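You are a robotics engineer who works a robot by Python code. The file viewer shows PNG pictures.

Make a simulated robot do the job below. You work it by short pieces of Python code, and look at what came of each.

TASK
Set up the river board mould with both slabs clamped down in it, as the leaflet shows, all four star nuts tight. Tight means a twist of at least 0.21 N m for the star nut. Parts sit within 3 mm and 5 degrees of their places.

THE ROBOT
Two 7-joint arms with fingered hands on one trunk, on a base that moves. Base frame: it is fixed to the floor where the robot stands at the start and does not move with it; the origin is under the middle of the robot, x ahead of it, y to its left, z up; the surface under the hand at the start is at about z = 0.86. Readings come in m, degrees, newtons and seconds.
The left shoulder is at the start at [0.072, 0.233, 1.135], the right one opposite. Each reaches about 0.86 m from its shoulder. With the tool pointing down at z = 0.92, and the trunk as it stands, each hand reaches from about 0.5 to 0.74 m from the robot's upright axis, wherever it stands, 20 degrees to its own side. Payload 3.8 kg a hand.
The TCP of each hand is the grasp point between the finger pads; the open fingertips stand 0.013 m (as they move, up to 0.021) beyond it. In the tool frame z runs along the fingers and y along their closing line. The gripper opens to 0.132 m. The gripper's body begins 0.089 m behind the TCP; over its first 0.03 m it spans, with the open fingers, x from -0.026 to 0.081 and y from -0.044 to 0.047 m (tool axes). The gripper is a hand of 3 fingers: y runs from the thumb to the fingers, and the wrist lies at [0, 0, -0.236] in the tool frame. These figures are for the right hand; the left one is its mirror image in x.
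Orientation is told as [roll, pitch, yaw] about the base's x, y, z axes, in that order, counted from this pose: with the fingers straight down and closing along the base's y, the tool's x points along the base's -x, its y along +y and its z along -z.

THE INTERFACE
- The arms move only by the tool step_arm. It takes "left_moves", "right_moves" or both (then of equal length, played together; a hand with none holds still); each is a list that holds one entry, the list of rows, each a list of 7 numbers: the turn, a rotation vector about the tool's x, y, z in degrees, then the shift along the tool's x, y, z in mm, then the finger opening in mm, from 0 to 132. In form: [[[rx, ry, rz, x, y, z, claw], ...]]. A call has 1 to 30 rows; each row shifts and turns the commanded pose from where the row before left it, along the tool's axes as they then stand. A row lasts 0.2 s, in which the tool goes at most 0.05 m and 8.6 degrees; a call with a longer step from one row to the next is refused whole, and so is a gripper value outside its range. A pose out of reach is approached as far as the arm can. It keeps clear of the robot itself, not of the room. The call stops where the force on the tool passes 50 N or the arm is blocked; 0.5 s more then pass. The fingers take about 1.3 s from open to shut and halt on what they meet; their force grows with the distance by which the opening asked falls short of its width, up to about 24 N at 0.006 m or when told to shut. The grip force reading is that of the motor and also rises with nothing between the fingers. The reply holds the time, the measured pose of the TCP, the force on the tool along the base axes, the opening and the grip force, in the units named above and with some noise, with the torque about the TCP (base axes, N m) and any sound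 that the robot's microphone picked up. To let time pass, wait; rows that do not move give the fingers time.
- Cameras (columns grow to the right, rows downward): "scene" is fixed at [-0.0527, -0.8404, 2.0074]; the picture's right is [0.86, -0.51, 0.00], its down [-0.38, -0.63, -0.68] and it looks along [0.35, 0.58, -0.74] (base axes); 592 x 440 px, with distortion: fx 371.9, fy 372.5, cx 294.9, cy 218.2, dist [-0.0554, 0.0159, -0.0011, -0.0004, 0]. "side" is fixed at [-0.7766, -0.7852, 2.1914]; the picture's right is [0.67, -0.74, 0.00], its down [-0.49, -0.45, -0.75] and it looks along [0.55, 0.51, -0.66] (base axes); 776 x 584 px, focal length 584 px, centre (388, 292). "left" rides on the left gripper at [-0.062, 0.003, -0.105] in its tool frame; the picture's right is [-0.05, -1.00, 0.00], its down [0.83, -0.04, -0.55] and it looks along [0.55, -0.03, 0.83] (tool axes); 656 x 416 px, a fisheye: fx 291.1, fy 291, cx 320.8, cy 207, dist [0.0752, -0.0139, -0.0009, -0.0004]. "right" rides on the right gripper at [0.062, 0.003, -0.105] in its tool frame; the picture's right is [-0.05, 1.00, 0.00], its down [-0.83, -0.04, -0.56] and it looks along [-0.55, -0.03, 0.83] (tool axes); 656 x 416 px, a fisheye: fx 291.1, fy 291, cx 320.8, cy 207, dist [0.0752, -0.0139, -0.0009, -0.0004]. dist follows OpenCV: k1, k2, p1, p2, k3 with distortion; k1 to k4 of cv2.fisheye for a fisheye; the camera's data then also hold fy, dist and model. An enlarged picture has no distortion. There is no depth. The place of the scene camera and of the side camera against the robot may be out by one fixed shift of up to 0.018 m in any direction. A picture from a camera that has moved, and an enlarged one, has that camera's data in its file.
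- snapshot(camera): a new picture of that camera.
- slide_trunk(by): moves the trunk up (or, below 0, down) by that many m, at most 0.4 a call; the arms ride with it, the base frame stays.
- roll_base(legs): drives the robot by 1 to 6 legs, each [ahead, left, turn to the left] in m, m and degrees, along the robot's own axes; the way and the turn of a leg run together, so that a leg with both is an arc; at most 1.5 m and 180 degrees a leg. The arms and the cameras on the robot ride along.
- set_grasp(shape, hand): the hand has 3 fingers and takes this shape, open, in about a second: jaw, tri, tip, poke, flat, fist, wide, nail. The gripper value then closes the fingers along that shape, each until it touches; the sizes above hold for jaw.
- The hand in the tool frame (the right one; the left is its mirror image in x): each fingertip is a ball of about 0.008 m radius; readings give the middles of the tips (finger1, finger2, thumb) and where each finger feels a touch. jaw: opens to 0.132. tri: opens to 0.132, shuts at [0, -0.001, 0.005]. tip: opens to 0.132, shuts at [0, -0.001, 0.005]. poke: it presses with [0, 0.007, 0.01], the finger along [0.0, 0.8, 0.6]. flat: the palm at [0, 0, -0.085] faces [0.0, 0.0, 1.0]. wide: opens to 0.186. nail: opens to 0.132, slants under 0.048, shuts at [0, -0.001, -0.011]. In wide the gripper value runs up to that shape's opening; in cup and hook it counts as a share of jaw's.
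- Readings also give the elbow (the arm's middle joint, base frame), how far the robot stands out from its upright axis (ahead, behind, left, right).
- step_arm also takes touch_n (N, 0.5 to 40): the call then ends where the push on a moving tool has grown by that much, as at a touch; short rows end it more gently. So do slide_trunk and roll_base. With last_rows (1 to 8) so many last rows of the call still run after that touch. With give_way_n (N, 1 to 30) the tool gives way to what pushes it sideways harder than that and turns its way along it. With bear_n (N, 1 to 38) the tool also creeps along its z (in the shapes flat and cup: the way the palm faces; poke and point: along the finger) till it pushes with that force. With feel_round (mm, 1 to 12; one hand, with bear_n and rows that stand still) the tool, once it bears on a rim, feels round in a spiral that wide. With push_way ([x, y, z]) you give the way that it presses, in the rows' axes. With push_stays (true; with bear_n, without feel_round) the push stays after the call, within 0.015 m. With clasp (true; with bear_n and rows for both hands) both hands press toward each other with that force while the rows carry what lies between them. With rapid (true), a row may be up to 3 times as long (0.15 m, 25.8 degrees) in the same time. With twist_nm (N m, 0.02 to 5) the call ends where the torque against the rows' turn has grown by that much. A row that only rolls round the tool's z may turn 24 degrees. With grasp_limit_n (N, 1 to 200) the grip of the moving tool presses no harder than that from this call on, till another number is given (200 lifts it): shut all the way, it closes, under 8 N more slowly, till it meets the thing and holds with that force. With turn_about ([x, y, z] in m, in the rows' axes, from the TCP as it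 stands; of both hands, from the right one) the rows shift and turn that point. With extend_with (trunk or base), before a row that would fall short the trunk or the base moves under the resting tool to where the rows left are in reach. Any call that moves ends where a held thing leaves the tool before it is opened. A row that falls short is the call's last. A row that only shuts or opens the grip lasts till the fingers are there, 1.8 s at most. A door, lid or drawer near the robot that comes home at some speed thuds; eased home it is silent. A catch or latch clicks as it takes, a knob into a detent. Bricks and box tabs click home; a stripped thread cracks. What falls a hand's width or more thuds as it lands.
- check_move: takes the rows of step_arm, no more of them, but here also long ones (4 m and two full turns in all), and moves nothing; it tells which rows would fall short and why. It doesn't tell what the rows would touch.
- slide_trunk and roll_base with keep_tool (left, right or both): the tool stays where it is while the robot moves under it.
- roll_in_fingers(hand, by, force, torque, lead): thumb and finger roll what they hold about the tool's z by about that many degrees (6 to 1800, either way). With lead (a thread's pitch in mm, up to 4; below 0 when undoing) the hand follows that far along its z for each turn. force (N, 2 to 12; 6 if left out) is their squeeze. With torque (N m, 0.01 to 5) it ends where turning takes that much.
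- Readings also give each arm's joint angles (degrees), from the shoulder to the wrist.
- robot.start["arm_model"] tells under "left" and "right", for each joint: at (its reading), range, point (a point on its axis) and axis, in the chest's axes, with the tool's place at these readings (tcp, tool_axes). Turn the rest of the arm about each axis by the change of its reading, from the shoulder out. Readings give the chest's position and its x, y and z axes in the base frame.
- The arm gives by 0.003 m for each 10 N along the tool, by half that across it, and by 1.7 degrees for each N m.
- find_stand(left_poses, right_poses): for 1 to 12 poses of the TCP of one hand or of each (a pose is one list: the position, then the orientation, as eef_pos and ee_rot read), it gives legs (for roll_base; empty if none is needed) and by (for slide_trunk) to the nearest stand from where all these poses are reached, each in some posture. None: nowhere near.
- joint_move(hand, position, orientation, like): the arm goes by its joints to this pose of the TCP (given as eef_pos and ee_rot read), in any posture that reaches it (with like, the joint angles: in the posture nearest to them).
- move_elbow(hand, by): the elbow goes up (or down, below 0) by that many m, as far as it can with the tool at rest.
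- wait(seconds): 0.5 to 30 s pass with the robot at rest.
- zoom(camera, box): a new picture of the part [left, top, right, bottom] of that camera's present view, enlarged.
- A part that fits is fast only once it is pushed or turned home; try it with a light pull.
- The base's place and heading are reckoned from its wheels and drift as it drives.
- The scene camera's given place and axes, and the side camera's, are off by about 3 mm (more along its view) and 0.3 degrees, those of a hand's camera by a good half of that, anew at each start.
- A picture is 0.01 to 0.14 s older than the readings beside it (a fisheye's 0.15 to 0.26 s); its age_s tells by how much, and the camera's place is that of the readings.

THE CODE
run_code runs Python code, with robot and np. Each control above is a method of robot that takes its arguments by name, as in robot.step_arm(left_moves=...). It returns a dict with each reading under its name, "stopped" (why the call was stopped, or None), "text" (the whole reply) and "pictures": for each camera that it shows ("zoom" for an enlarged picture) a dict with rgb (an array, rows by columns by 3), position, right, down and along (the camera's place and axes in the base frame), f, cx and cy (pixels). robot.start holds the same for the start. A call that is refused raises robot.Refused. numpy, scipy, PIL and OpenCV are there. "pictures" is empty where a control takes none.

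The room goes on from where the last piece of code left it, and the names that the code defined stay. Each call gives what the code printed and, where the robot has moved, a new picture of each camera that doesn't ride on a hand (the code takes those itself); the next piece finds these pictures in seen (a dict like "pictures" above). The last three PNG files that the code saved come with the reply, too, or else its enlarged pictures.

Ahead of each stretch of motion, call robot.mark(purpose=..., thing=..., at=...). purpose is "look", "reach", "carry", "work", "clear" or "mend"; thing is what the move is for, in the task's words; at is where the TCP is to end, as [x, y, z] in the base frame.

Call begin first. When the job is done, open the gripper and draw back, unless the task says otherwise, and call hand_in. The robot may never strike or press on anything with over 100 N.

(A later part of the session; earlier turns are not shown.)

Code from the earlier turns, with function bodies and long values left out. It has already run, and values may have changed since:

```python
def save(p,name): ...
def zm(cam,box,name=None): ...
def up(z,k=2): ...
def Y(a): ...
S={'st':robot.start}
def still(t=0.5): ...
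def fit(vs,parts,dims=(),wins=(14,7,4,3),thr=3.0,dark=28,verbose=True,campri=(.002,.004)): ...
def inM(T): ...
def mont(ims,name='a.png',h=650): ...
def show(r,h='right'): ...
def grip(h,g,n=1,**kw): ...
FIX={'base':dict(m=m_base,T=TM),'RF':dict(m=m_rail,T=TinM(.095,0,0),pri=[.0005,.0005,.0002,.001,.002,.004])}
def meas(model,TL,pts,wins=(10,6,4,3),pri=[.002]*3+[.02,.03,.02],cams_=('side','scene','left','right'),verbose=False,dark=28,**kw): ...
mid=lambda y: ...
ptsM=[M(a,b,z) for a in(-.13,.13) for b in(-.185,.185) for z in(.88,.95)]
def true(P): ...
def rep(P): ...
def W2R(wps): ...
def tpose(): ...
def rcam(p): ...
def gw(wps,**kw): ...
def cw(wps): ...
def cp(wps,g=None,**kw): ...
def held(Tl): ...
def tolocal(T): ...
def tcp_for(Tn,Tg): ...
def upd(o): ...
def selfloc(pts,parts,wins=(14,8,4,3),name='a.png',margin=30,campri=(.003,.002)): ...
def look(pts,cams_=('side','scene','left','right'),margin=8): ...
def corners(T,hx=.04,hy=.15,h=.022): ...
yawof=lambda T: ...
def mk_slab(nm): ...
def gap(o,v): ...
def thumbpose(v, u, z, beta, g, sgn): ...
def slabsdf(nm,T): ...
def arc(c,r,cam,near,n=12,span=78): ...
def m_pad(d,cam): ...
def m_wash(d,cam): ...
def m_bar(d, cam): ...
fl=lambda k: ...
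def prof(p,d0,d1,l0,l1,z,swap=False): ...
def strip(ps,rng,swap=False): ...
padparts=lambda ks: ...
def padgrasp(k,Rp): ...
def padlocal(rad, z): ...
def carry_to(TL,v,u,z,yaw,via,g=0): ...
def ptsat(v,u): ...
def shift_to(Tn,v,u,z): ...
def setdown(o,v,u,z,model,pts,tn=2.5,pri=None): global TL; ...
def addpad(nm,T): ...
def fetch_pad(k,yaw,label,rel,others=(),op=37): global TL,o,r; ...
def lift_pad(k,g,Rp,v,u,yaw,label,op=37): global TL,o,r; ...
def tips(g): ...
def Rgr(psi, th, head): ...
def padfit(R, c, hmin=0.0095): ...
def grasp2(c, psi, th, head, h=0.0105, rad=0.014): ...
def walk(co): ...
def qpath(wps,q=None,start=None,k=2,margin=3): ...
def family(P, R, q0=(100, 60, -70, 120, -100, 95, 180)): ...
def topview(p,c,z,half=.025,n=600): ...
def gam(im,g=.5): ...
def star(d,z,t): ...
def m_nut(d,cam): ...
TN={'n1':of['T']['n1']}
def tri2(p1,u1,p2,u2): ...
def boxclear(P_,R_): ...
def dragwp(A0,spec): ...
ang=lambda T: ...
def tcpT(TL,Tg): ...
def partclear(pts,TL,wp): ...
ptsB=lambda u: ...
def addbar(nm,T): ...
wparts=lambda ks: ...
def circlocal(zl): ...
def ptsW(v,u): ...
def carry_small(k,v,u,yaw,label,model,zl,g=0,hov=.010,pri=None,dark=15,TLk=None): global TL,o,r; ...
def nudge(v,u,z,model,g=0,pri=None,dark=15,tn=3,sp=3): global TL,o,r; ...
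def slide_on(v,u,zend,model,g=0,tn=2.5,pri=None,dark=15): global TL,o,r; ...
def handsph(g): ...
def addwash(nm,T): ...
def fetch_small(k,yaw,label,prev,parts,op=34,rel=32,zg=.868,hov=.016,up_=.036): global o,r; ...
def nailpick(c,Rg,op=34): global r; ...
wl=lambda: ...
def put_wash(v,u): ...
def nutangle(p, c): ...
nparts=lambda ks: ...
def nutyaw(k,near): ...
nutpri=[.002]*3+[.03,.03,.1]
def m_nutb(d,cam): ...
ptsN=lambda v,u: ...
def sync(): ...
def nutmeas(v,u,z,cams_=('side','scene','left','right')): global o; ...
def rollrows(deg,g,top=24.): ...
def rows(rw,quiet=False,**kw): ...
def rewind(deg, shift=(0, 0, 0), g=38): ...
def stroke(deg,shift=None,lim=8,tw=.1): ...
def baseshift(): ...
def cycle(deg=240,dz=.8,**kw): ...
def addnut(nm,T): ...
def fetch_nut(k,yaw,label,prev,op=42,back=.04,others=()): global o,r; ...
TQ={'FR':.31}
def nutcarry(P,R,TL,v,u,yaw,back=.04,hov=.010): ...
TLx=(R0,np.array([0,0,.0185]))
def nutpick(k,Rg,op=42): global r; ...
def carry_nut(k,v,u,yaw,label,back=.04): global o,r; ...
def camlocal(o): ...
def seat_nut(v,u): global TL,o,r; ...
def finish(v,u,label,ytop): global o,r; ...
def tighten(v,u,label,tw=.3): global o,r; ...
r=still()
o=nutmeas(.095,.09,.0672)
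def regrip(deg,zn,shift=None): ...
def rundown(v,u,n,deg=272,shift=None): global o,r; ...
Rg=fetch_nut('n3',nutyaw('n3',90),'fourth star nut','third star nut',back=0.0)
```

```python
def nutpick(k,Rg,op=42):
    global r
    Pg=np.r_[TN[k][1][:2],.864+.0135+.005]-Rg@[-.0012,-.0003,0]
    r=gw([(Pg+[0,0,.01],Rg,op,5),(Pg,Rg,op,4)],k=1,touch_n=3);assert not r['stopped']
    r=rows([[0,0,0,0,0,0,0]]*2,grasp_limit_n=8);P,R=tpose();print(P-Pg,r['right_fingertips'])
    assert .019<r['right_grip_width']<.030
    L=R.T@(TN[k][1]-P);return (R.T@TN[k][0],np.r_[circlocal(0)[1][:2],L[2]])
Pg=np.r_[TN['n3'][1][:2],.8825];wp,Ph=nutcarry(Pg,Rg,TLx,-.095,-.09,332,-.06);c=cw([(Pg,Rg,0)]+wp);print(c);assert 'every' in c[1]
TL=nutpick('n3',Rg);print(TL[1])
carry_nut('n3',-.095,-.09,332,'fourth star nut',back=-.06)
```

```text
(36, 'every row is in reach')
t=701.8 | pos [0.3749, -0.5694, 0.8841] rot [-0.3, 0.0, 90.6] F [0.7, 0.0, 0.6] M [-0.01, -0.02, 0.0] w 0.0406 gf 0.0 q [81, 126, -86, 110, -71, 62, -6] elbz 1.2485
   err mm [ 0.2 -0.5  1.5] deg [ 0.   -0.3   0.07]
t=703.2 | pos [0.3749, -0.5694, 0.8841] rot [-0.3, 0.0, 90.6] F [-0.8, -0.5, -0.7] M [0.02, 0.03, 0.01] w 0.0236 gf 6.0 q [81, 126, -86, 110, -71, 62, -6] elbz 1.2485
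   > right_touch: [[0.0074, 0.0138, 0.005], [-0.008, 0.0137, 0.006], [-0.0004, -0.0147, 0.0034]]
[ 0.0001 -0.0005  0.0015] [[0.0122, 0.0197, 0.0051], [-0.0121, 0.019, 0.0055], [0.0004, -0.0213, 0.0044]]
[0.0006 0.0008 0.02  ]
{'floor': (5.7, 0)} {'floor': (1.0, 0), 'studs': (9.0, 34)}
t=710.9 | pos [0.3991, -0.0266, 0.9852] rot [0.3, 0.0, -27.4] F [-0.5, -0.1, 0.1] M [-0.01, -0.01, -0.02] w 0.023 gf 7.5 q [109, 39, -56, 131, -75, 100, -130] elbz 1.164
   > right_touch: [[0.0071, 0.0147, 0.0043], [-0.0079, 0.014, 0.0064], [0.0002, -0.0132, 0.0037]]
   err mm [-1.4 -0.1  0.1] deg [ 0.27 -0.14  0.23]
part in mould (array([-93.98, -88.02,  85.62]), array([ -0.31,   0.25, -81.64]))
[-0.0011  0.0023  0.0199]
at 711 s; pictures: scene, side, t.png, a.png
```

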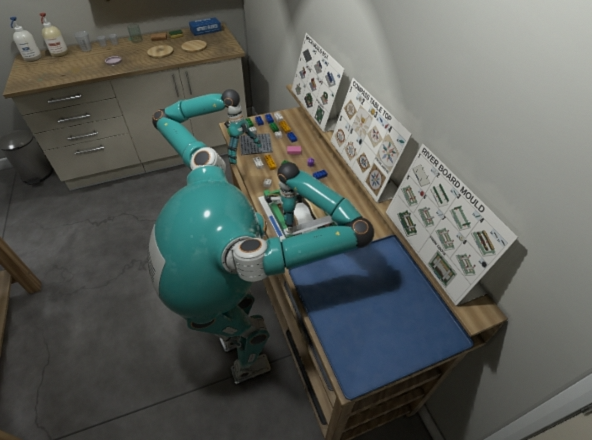

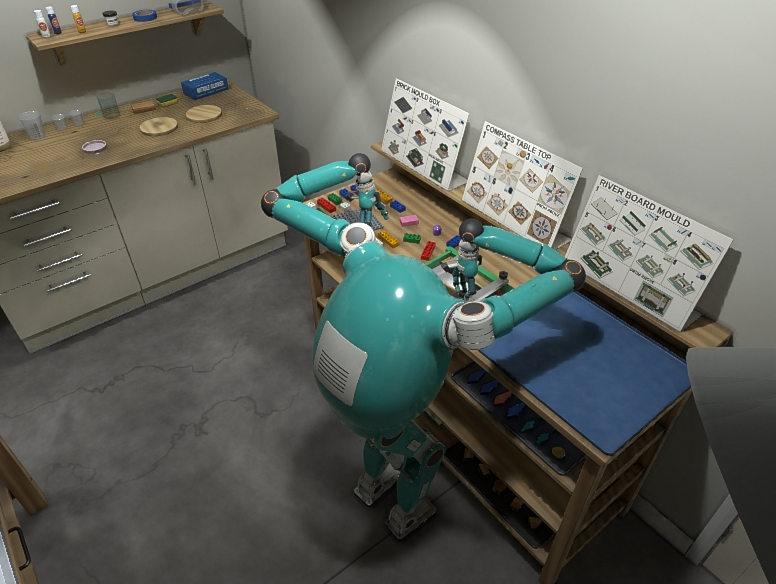

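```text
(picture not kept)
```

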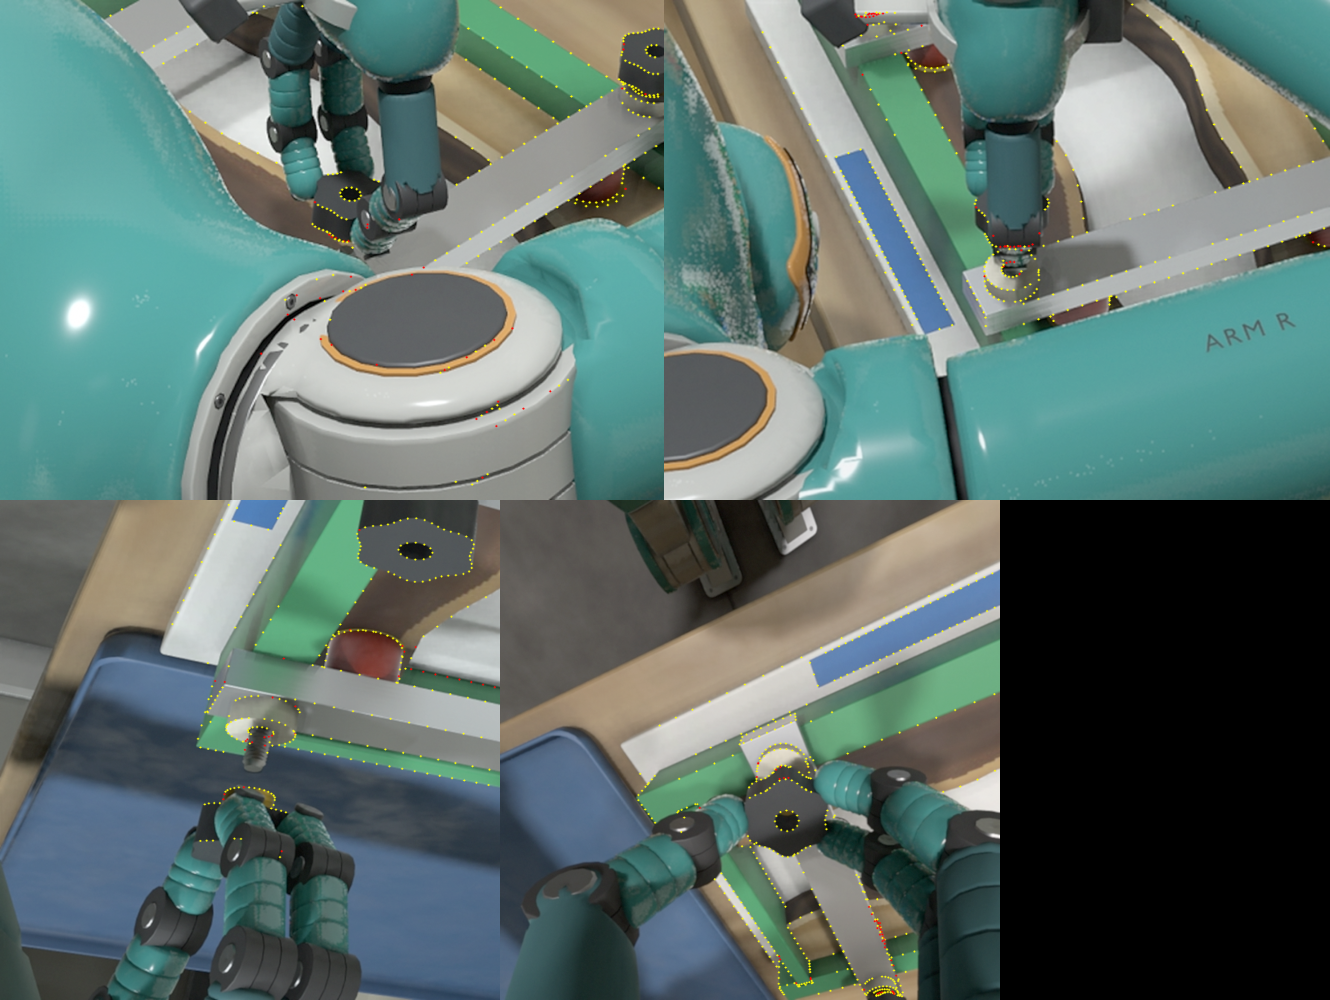

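```python
seat_nut(-.095,-.09)
```

```text
t=712.5 | pos [0.3977, -0.0283, 0.9773] rot [0.1, 0.0, -27.6] F [-0.2, -0.2, -0.4] M [0.02, 0.0, 0.03] w 0.023 gf 7.7 q [108, 39, -57, 132, -76, 100, -130] elbz 1.156
   > right_touch: [[0.0074, 0.0142, 0.0052], [-0.0073, 0.0132, 0.0055], [0.0001, -0.0142, 0.0033]]
   err mm [ 0.1  0.2 -0.4] deg [-0.27  0.14 -0.1 ]
part in mould (array([-96.02, -91.  ,  78.51]), array([ -0.61,  -0.71, -81.9 ]))
[ 0.     -0.0002  0.0188] [ 0.     -0.0002  0.0188]
at 713 s; pictures: scene, side, t.png, a.png
```

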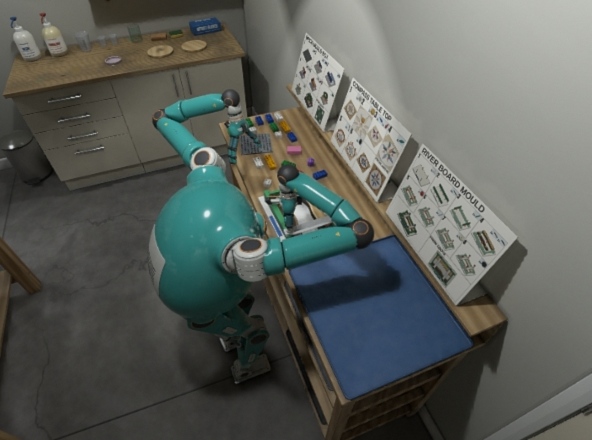

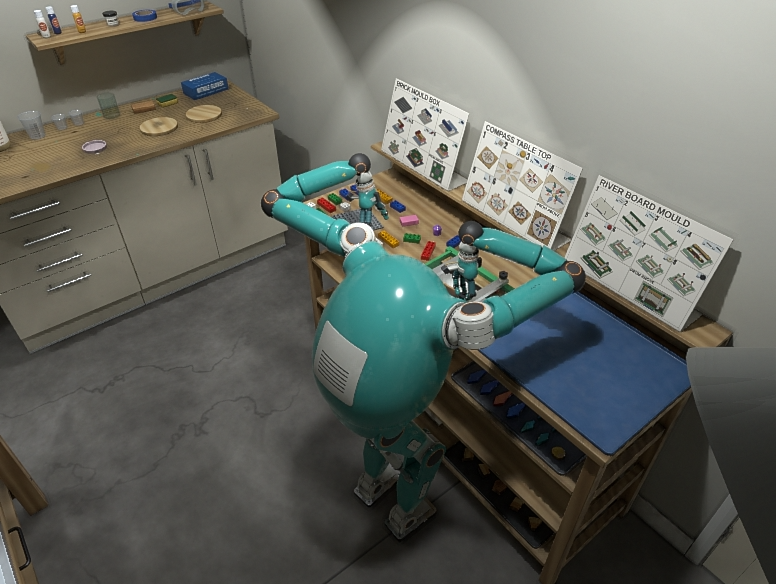

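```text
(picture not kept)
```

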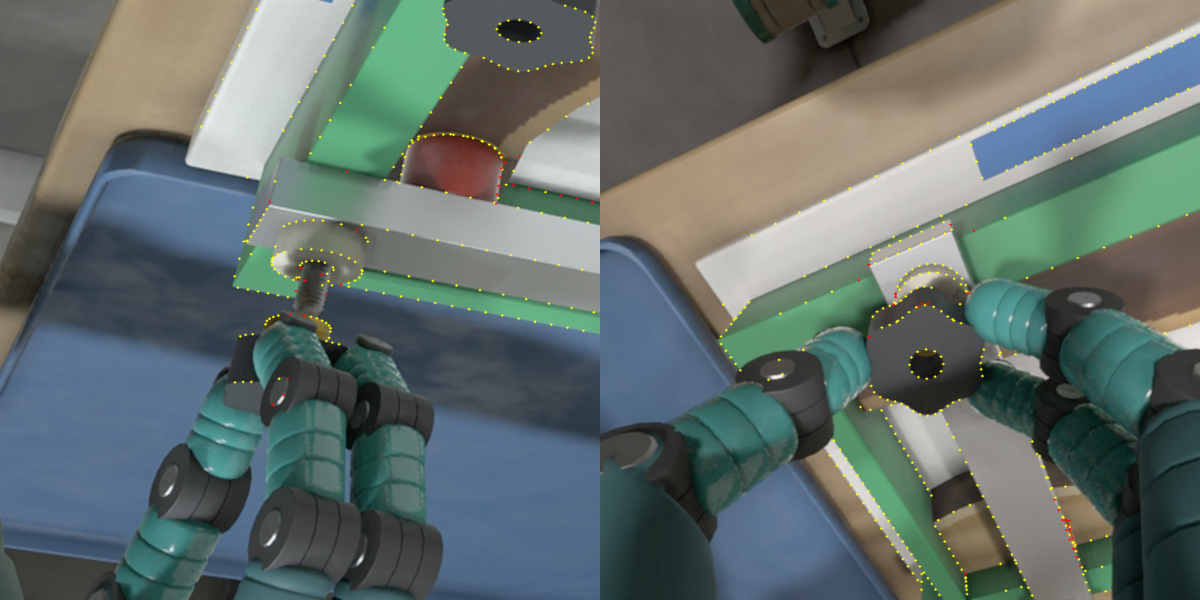

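```python
v,u=-.095,-.09
Tn=o['T']['X'];TL=tolocal(Tn);P1,R1=shift_to(Tn,v,u,.0768);P2,_=shift_to(Tn,v,u,.065)
r=gw([(P1,R1,0,1.1),(P2,R1,0,2.2)],k=1,touch_n=3);r=still()
o=meas(m_nutb,TL,ptsN(v,u),pri=nutpri,dark=1);print(tolocal(o['T']['X'])[1]);mont([gam(x,.7) for x in o['ov'][2:]],h=500)
```

```text
t=715.2 | pos [0.4008, -0.0282, 0.9676] rot [0.1, 0.0, -27.6] F [2.2, -0.5, -1.0] M [-0.03, -0.02, -0.05] w 0.0191 gf 7.6 q [107, 39, -58, 132, -78, 99, -130] elbz 1.1494
   > right_touch: [[0.0092, 0.0129, 0.0041], [-0.0092, 0.0133, 0.0045], [0.0011, -0.0142, 0.0037]]
   > stopped in row 9 (right hand): the force on the tool changed by as much as was asked; the commanded pose now lies on the row's line, as far along as the tool got
part in mould (array([-94.72, -89.92,  67.86]), array([  0.14,   0.36, -85.88]))
[ 0.0011 -0.0001  0.0202]
at 716 s; pictures: scene, side, t.png, a.png
```

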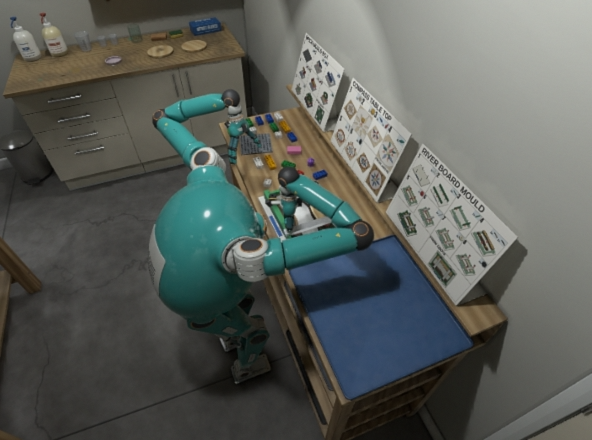

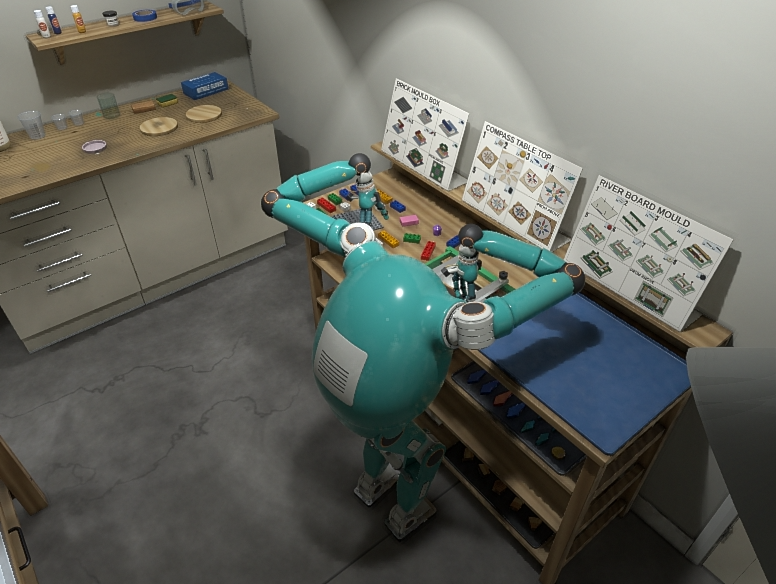

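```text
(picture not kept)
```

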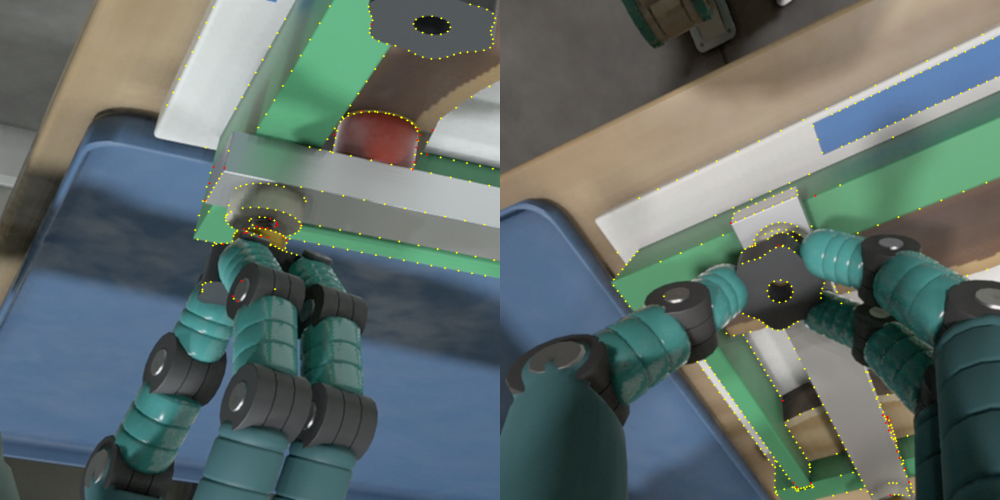

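```python
P,R=tpose()
robot.mark(purpose='work',thing='fourth star nut, screw down',at=list(rep(P-[0,0,.005])))
rw=rollrows(262,0);t=robot.check_move(right_moves=[rw])['text'].split('\n')[0];assert 'every row' in t,t
r=rows(rw,bear_n=2,twist_nm=.12)
r=still();show(r);print(r['right_fingertips']);o=nutmeas(-.095,-.09,.067);mont([gam(x,.7) for x in o['ov'][2:]],h=500)
```

```text
t=719.0 | pos [0.3998, -0.0282, 0.9655] rot [-0.1, -0.3, 70.4] F [3.0, 1.0, 2.2] M [-0.03, -0.02, 0.07] w 0.0187 gf 8.7 q [122, 45, -74, 132, -73, 83, 127] elbz 1.2289
   > right_touch: [[0.0092, 0.0131, 0.004], [-0.0093, 0.013, 0.0052], [0.0008, -0.0151, 0.0037]]
t=719.6 | pos [0.3998, -0.0282, 0.9655] rot [-0.1, -0.3, 70.3] F [2.8, 1.3, 3.1] M [-0.01, -0.02, 0.03] w 0.0187 gf 7.9 q [122, 45, -74, 132, -73, 83, 127] elbz 1.2289
   > right_touch: [[0.0089, 0.0132, 0.0039], [-0.0093, 0.0136, 0.0054], [0.0007, -0.0146, 0.0039]]
[[0.012, 0.0153, 0.0035], [-0.0124, 0.0145, 0.0055], [0.0003, -0.0189, 0.0042]]
nut (array([-94.96, -89.73,  67.15]), array([ 0.11,  0.08, 13.42])) local [-0.002   0.0001  0.0181]
at 720 s; pictures: scene, side, a.png
```

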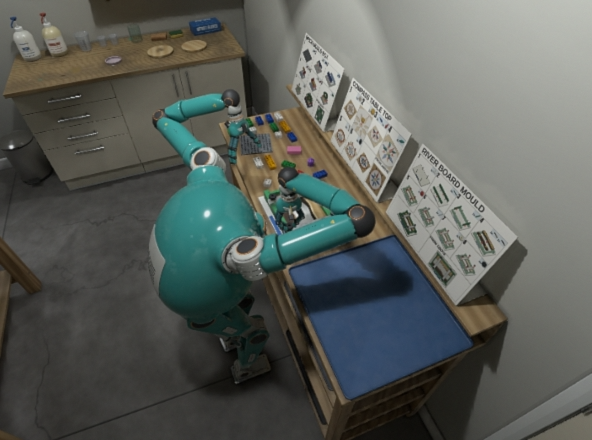

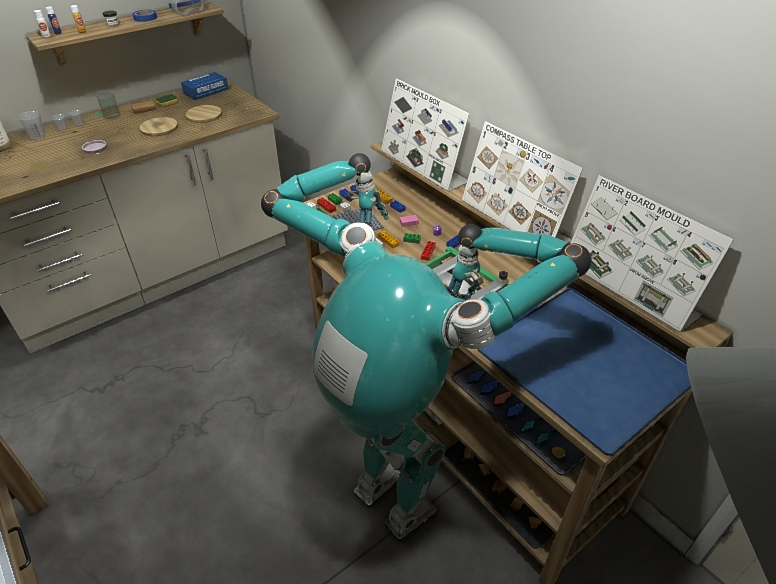

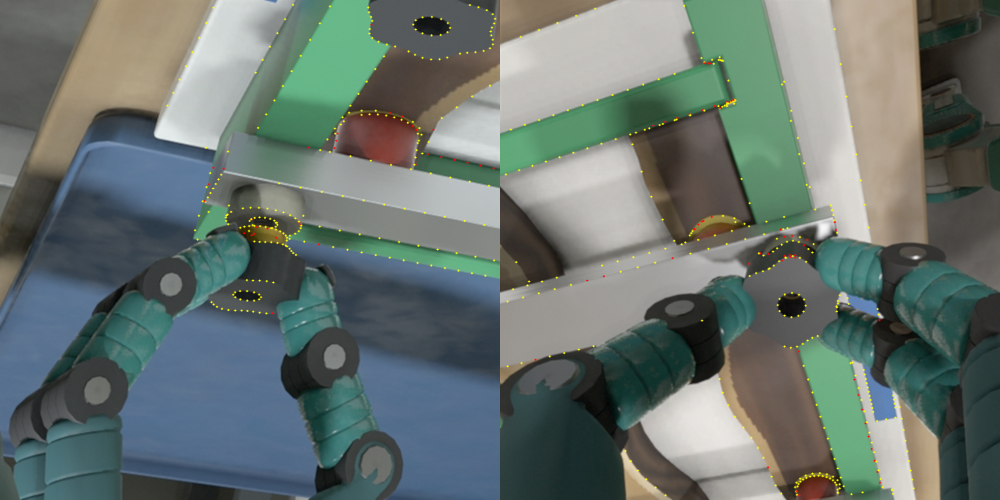

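```python
def regrip(deg,zn,shift=None):
    rw=[[0,0,0,0,0,0,38]]+([[0,0,-5.,float(shift[0]),float(shift[1]),0,38]]+rollrows(-deg+5,38) if shift is not None else rollrows(-deg,38))
    t=robot.check_move(right_moves=[rw])['text'].split('\n')[0];assert 'every row' in t,t
    r=rows(rw,quiet=True);assert not r['stopped']
    dz=float(np.clip((tpose()[0][2]-.88-zn-.017)*1000,-2,3))
    r=rows([[0,0,0,0,0,dz,32],[0,0,0,0,0,0,0]],grasp_limit_n=8,quiet=True);assert not r['stopped']
    assert .016<r['right_grip_width']<.031
def rundown(v,u,n,deg=272,shift=None,q0=-142):
    global r,o
    zn=inM(o['T']['X'])[0][2]/1000
    for i in range(n):
        regrip(S['st']['right_joint angles'][6]-q0,zn,shift if i==0 else None);r=rows(rollrows(deg,0),twist_nm=.1);zn-=.00125*deg/365
        if r['stopped'] or np.hypot(*r['right_force'][:2])>9: break
    r=still();o=nutmeas(v,u,zn);mont([gam(x,.7) for x in o['ov'][2:]],h=500)
rundown(-.095,-.09,4,deg=276,q0=-134)
```

```text
t=727.9 | pos [0.3992, -0.0264, 0.9643] rot [-0.1, -0.4, 55.8] F [1.3, 2.1, -0.1] M [0.05, 0.03, 0.05] w 0.0235 gf 7.9 q [128, 47, -80, 133, -72, 77, 141] elbz 1.2555
   > right_touch: [[0.0083, 0.0119, 0.0052], [-0.0077, 0.0118, 0.0049], [0.0004, -0.0155, 0.0042]]
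t=736.8 | pos [0.3985, -0.0266, 0.9622] rot [0.1, -0.1, 55.1] F [0.1, 0.2, 0.0] M [-0.02, 0.07, 0.02] w 0.0263 gf 8.4 q [127, 46, -79, 133, -72, 78, 142] elbz 1.2473
   > right_touch: [[0.0091, 0.0123, 0.0041], [-0.0077, 0.0117, 0.004], [0.001, -0.0155, 0.0034]]
t=745.3 | pos [0.3999, -0.0268, 0.9613] rot [0.2, -0.1, 55.0] F [1.5, -0.6, 0.6] M [0.02, 0.0, 0.03] w 0.0225 gf 8.0 q [125, 46, -79, 132, -73, 78, 141] elbz 1.248
   > right_touch: [[0.0095, 0.0137, 0.0044], [-0.0074, 0.0131, 0.0048], [-0.0015, -0.0147, 0.0033]]
t=753.9 | pos [0.4005, -0.0271, 0.9606] rot [-0.1, -0.2, 54.9] F [3.9, 0.7, -0.4] M [0.01, 0.0, -0.02] w 0.0244 gf 7.7 q [126, 46, -79, 133, -73, 78, 142] elbz 1.2458
   > right_touch: [[0.0094, 0.0113, 0.0048], [-0.0081, 0.013, 0.0046], [-0.0017, -0.0148, 0.0037]]
nut (array([-94.81, -90.11,  63.2 ]), array([-0.08,  0.17, 11.85])) local [0.0006 0.     0.017 ]
at 754 s; pictures: scene, side, a.png
```

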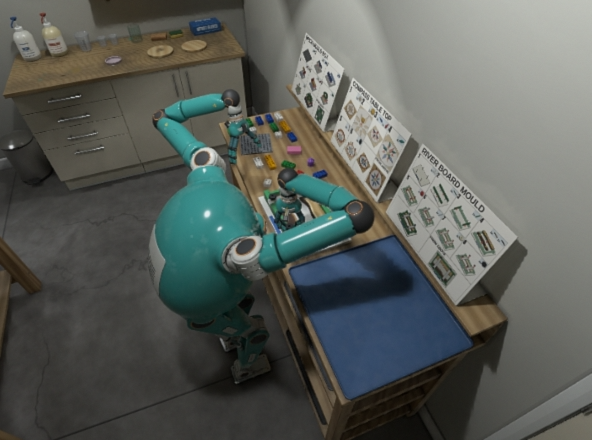

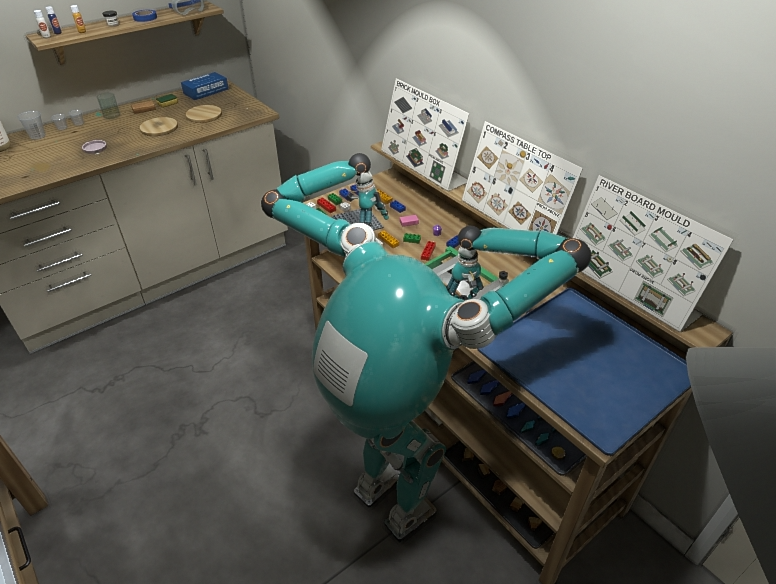

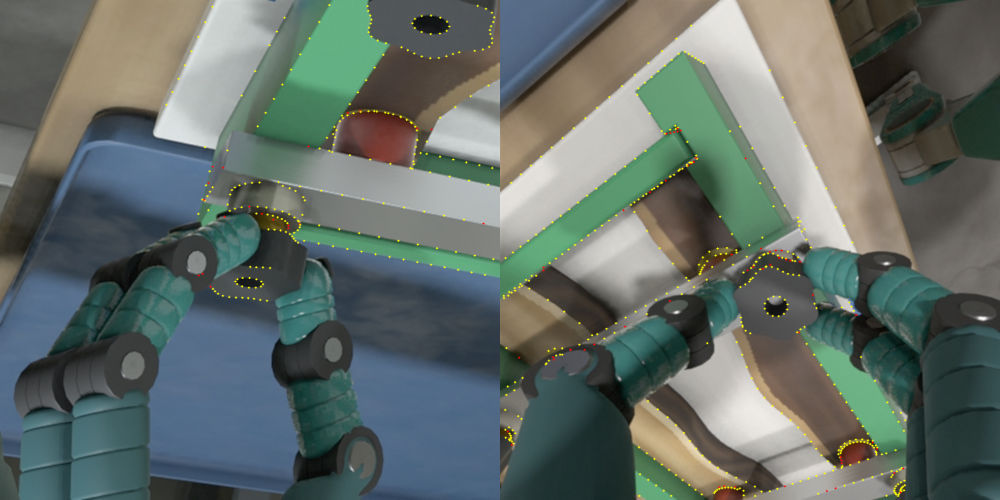

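```python
finish(-.095,-.09,'fourth star nut',328)
```

```text
t=764.3 | pos [0.3999, -0.0261, 0.9604] rot [-0.4, -0.2, 139.8] F [0.3, 0.9, 0.1] M [0.02, 0.01, 0.04] w 0.025 gf 7.9 q [120, 45, -72, 133, -75, 84, 59] elbz 1.2166
   > right_touch: [[0.0086, 0.0126, 0.0046], [-0.0079, 0.0132, 0.0038], [-0.0001, -0.015, 0.0041]]
   > stopped in row 19 (right hand): the torque grew by the amount asked; the commanded pose is now the measured one
nut (array([-94.89, -89.97,  62.67]), array([ 0.2 ,  0.06, 11.86])) local [-0.0004  0.0002  0.0174]
t=765.6 | pos [0.4001, -0.0258, 0.9604] rot [-0.4, -0.2, 139.9] F [0.6, 2.5, 0.7] M [0.0, -0.01, 0.04] w 0.0234 gf 15.1 q [120, 45, -72, 133, -75, 84, 58] elbz 1.2166
   > right_touch: [[0.0086, 0.0125, 0.006], [-0.0085, 0.0129, 0.0045], [0.0004, -0.0136, 0.0044]]
t=772.6 | pos [0.3995, -0.0279, 0.9606] rot [0.0, 0.1, 101.4] F [0.8, -0.5, -0.6] M [-0.04, 0.03, 0.26] w 0.0223 gf 22.7 q [123, 45, -76, 132, -74, 81, 96] elbz 1.231
   > right_touch: [[0.0089, 0.0132, 0.0054], [-0.0084, 0.0131, 0.0048], [0.0015, -0.0136, 0.0041]]
   > stopped in row 17 (right hand): the torque grew by the amount asked; the commanded pose is now the measured one
t=773.1 | pos [0.3995, -0.0279, 0.9606] rot [0.0, 0.0, 101.4] F [0.3, 0.4, 0.5] M [0.0, 0.01, 0.26] w 0.0223 gf 22.0 q [123, 45, -76, 132, -74, 81, 96] elbz 1.231
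   > right_touch: [[0.0099, 0.0124, 0.0053], [-0.0089, 0.0138, 0.0044], [0.0007, -0.0146, 0.0045]]
hand turned 38.5
nut (array([-94.96, -90.27,  62.63]), array([ 0.09, -0.04, 39.74])) local [-0.0006 -0.0012  0.0182]
nut turned (mod 60) 32.12
at 773 s; pictures: scene, side, a.png
```

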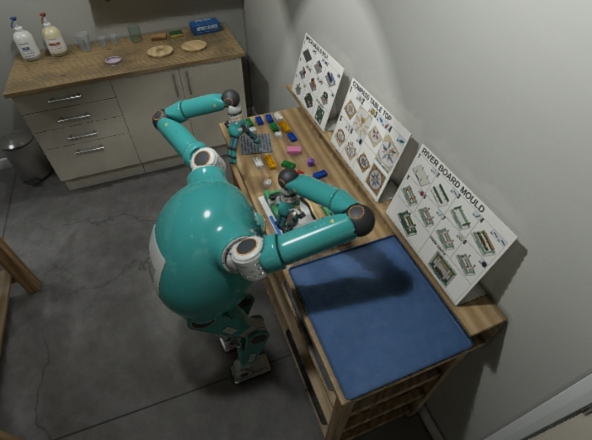

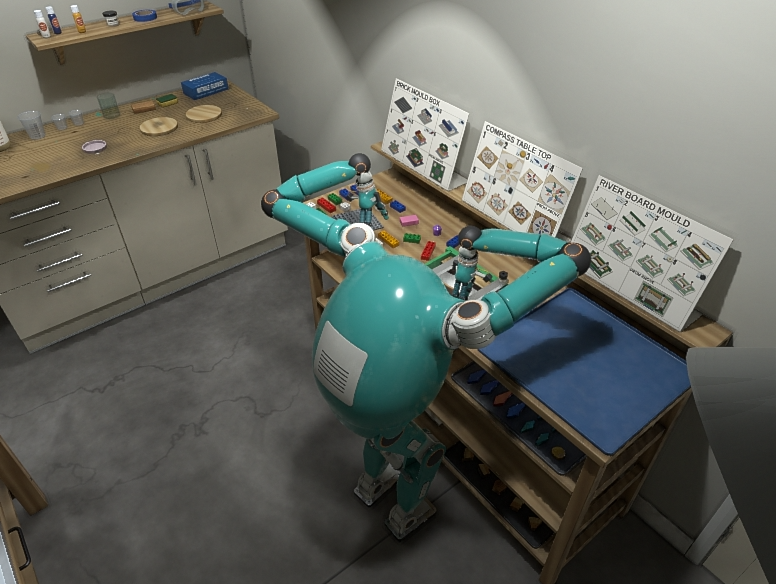

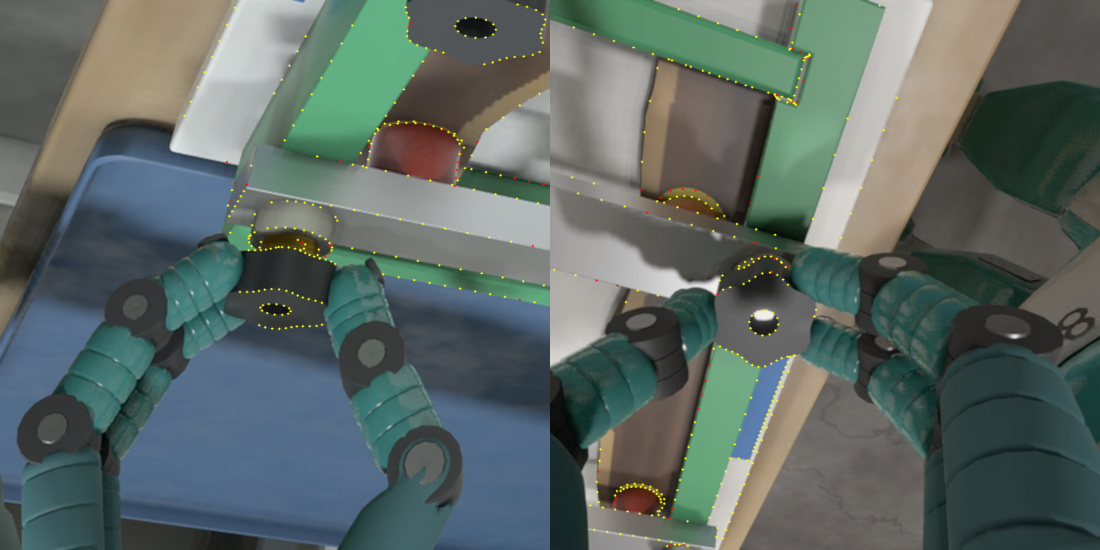

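```python
addnut('nNR',o['T']['X']);TQ['NR']=.26
P,R=tpose();Pe=np.array([.47,-.36,1.04])
wp=[(P+[0,0,.035],R,40,16),(P+[.02,-.07,.07],Y(108),70,34),(Pe,Y(125),132,36)]
c=cw(wp);print(c,cp(wp,38));assert 'every' in c[1]
robot.mark(purpose='clear',thing='fourth star nut',at=list(rep(Pe)))
r=grip('right',38,grasp_limit_n=200)
r=gw(wp);r=still()
vs=look(ptsM,('side','scene','left'))
fp={k:(dict(v,pri=[.002,.002,.001,.01,.01,v['pri'][5] if v['pri'][5]<.001 else .02]) if k!='base' else v) for k,v in FIX.items()}
o2=fit(vs,fp,wins=(8,4,3),verbose=False)
for k in fp: print(k,*inM(o2['T'][k]))
save(o2['ps'][1]['rgb'],'a.png');save(o2['ps'][2]['rgb'],'b.png')
zl2=zm('scene',[385,140,520,305]);save(up(zl2,1.6)['rgb'],'c.png')
```

```text
(14, 'every row is in reach') {'nNR': (2.4, 0)}
t=774.2 | pos [0.3994, -0.0278, 0.9606] rot [-0.1, -0.1, 101.0] F [-0.2, -1.2, -0.2] M [0.03, -0.03, 0.05] w 0.0374 gf 0.0 q [123, 45, -76, 132, -74, 81, 97] elbz 1.231
t=777.4 | pos [0.4725, -0.3576, 1.0406] rot [-0.1, 0.0, 125.4] F [0.4, 0.9, -0.5] M [0.0, 0.01, 0.04] w 0.1318 gf 0.1 q [106, 103, -64, 120, -66, 97, 4] elbz 1.2233
   err mm [-0.9 -0.5  0.8] deg [ 0.06 -0.08  0.03]
base [0. 0. 0.] [0. 0. 0.]
RF [95.91  0.82  0.95] [ 0.06 -0.26  0.04]
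RN [-95.34   0.6    1.06] [  -0.09    0.2  -179.96]
EL [ -0.01 150.71   2.04] [ -0.03  -0.16 -89.68]
ER [   2.   -150.01    2.32] [  0.03   0.72 -89.99]
light [63.51  1.41  1.3 ] [-0.65 -0.53 -0.56]
dark [-63.91  -1.27   1.55] [ -0.18  -0.43 179.95]
pFL [64.27 89.82 23.71] [-0.04 -0.05  7.76]
pNL [-62.91  89.75  23.83] [0.05 0.05 7.76]
pNR [-63.67 -89.54  23.77] [ 0.   -0.06  7.76]
pFR [ 64.23 -89.06  23.51] [0.   0.02 7.76]
BL [ 0.23 89.61 41.37] [ 0.39  0.13 -0.11]
BR [ -0.47 -89.71  41.01] [-0.17  0.12 -0.25]
wFL [95.48 89.28 55.39] [-0.08 -0.13  7.76]
wNL [-94.41  89.42  55.4 ] [-0.02 -0.15  7.76]
wFR [ 94.98 -90.55  55.07] [ 0.05 -0.18  7.76]
wNR [-95.01 -88.99  55.1 ] [ 0.21 -0.23  7.76]
nFR [ 95.32 -90.14  62.87] [ 0.04  0.17 38.3 ]
nNL [-94.89  90.07  63.18] [-0.08 -0.1  47.97]
nFL [95.28 90.04 62.99] [ 0.28  0.2  47.28]
nNR [-94.88 -90.11  62.94] [ 0.02  0.02 40.25]
at 778 s; pictures: scene, side, a.png, b.png, c.png
```

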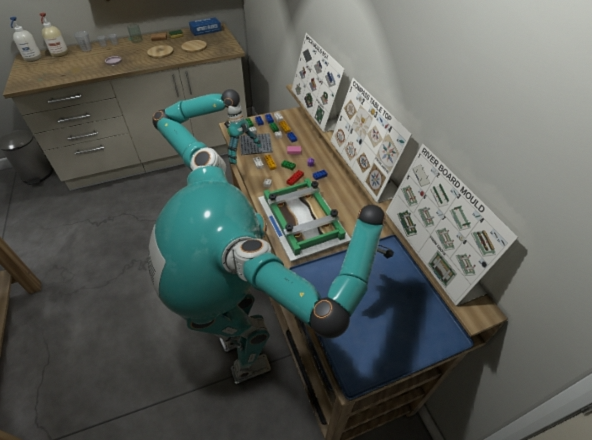

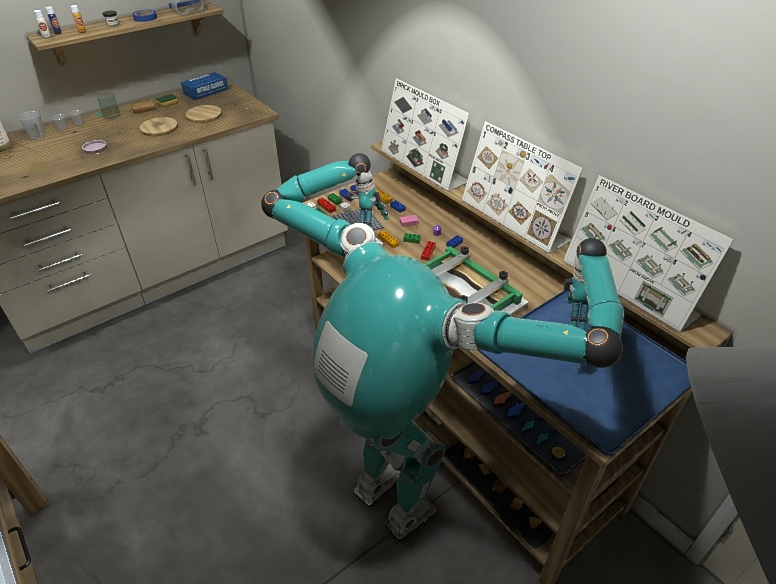

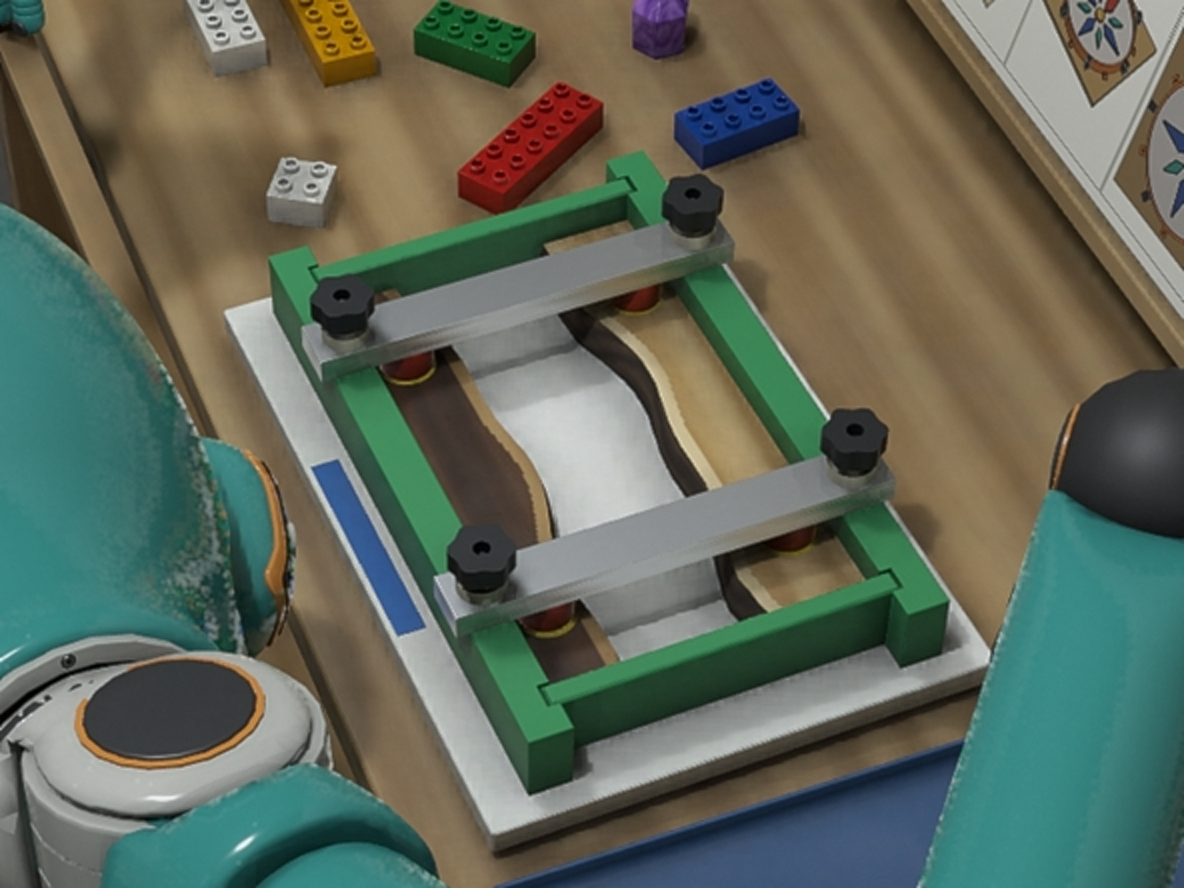

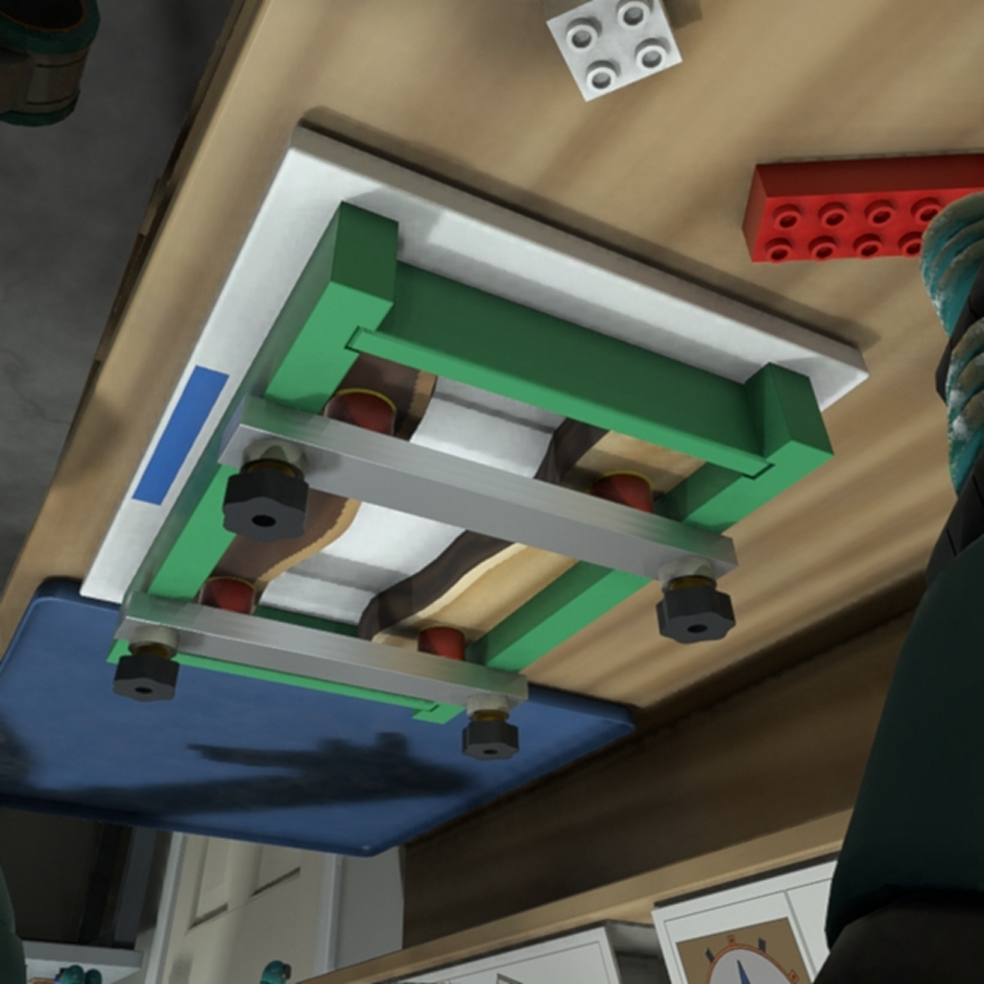

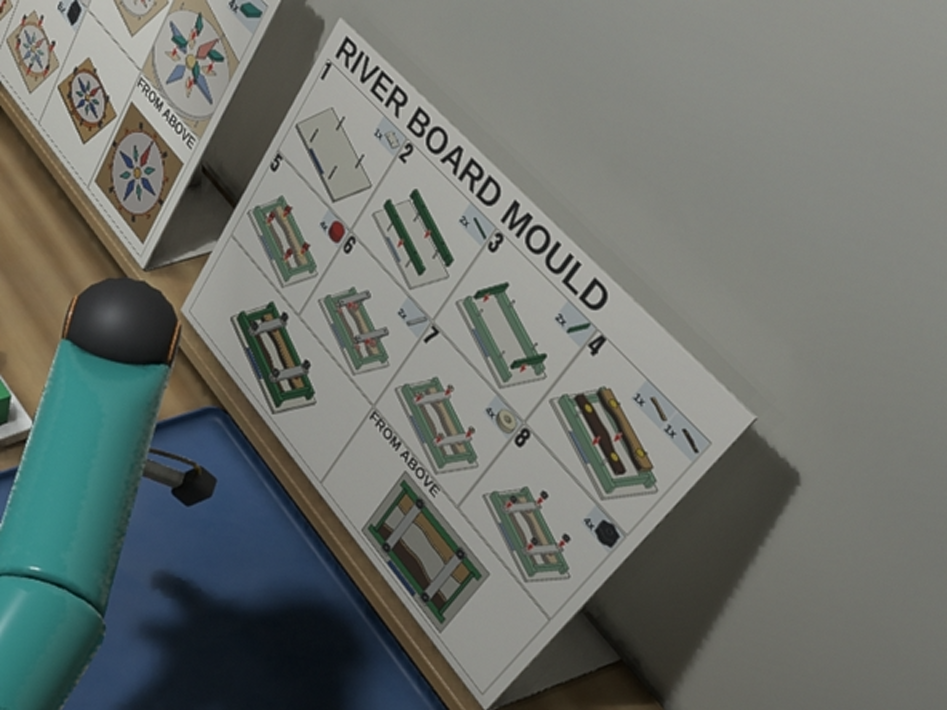

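```python
a0=robot.start['pictures']['side']['rgb'];a1=robot.snapshot(camera='side')['pictures']['side']['rgb']
b0=robot.start['pictures']['scene']['rgb'];b1=robot.snapshot(camera='scene')['pictures']['scene']['rgb']
mont([a0[60:480,280:760],a1[60:480,280:760],b0[20:420,190:540],b1[20:420,190:540]],h=640)
baseshift();print([l for l in S['st']['text'].split('\n') if l.startswith('stops')],S['st']['left_grip_width'],S['st']['right_grip_width'])
```

```text
side [array([-0.1,  0. ]), array([0. , 0.2]), array([-0.1, -0. ]), array([0. , 0.1])]
scene [array([-0.1,  0.3]), array([-0.1,  0.5]), array([-0.1,  0.2]), array([-0.1,  0.3])]
['stops so far: 1, the hardest at 52 N'] 0.1316 0.132
at 778 s; pictures: a.png
```

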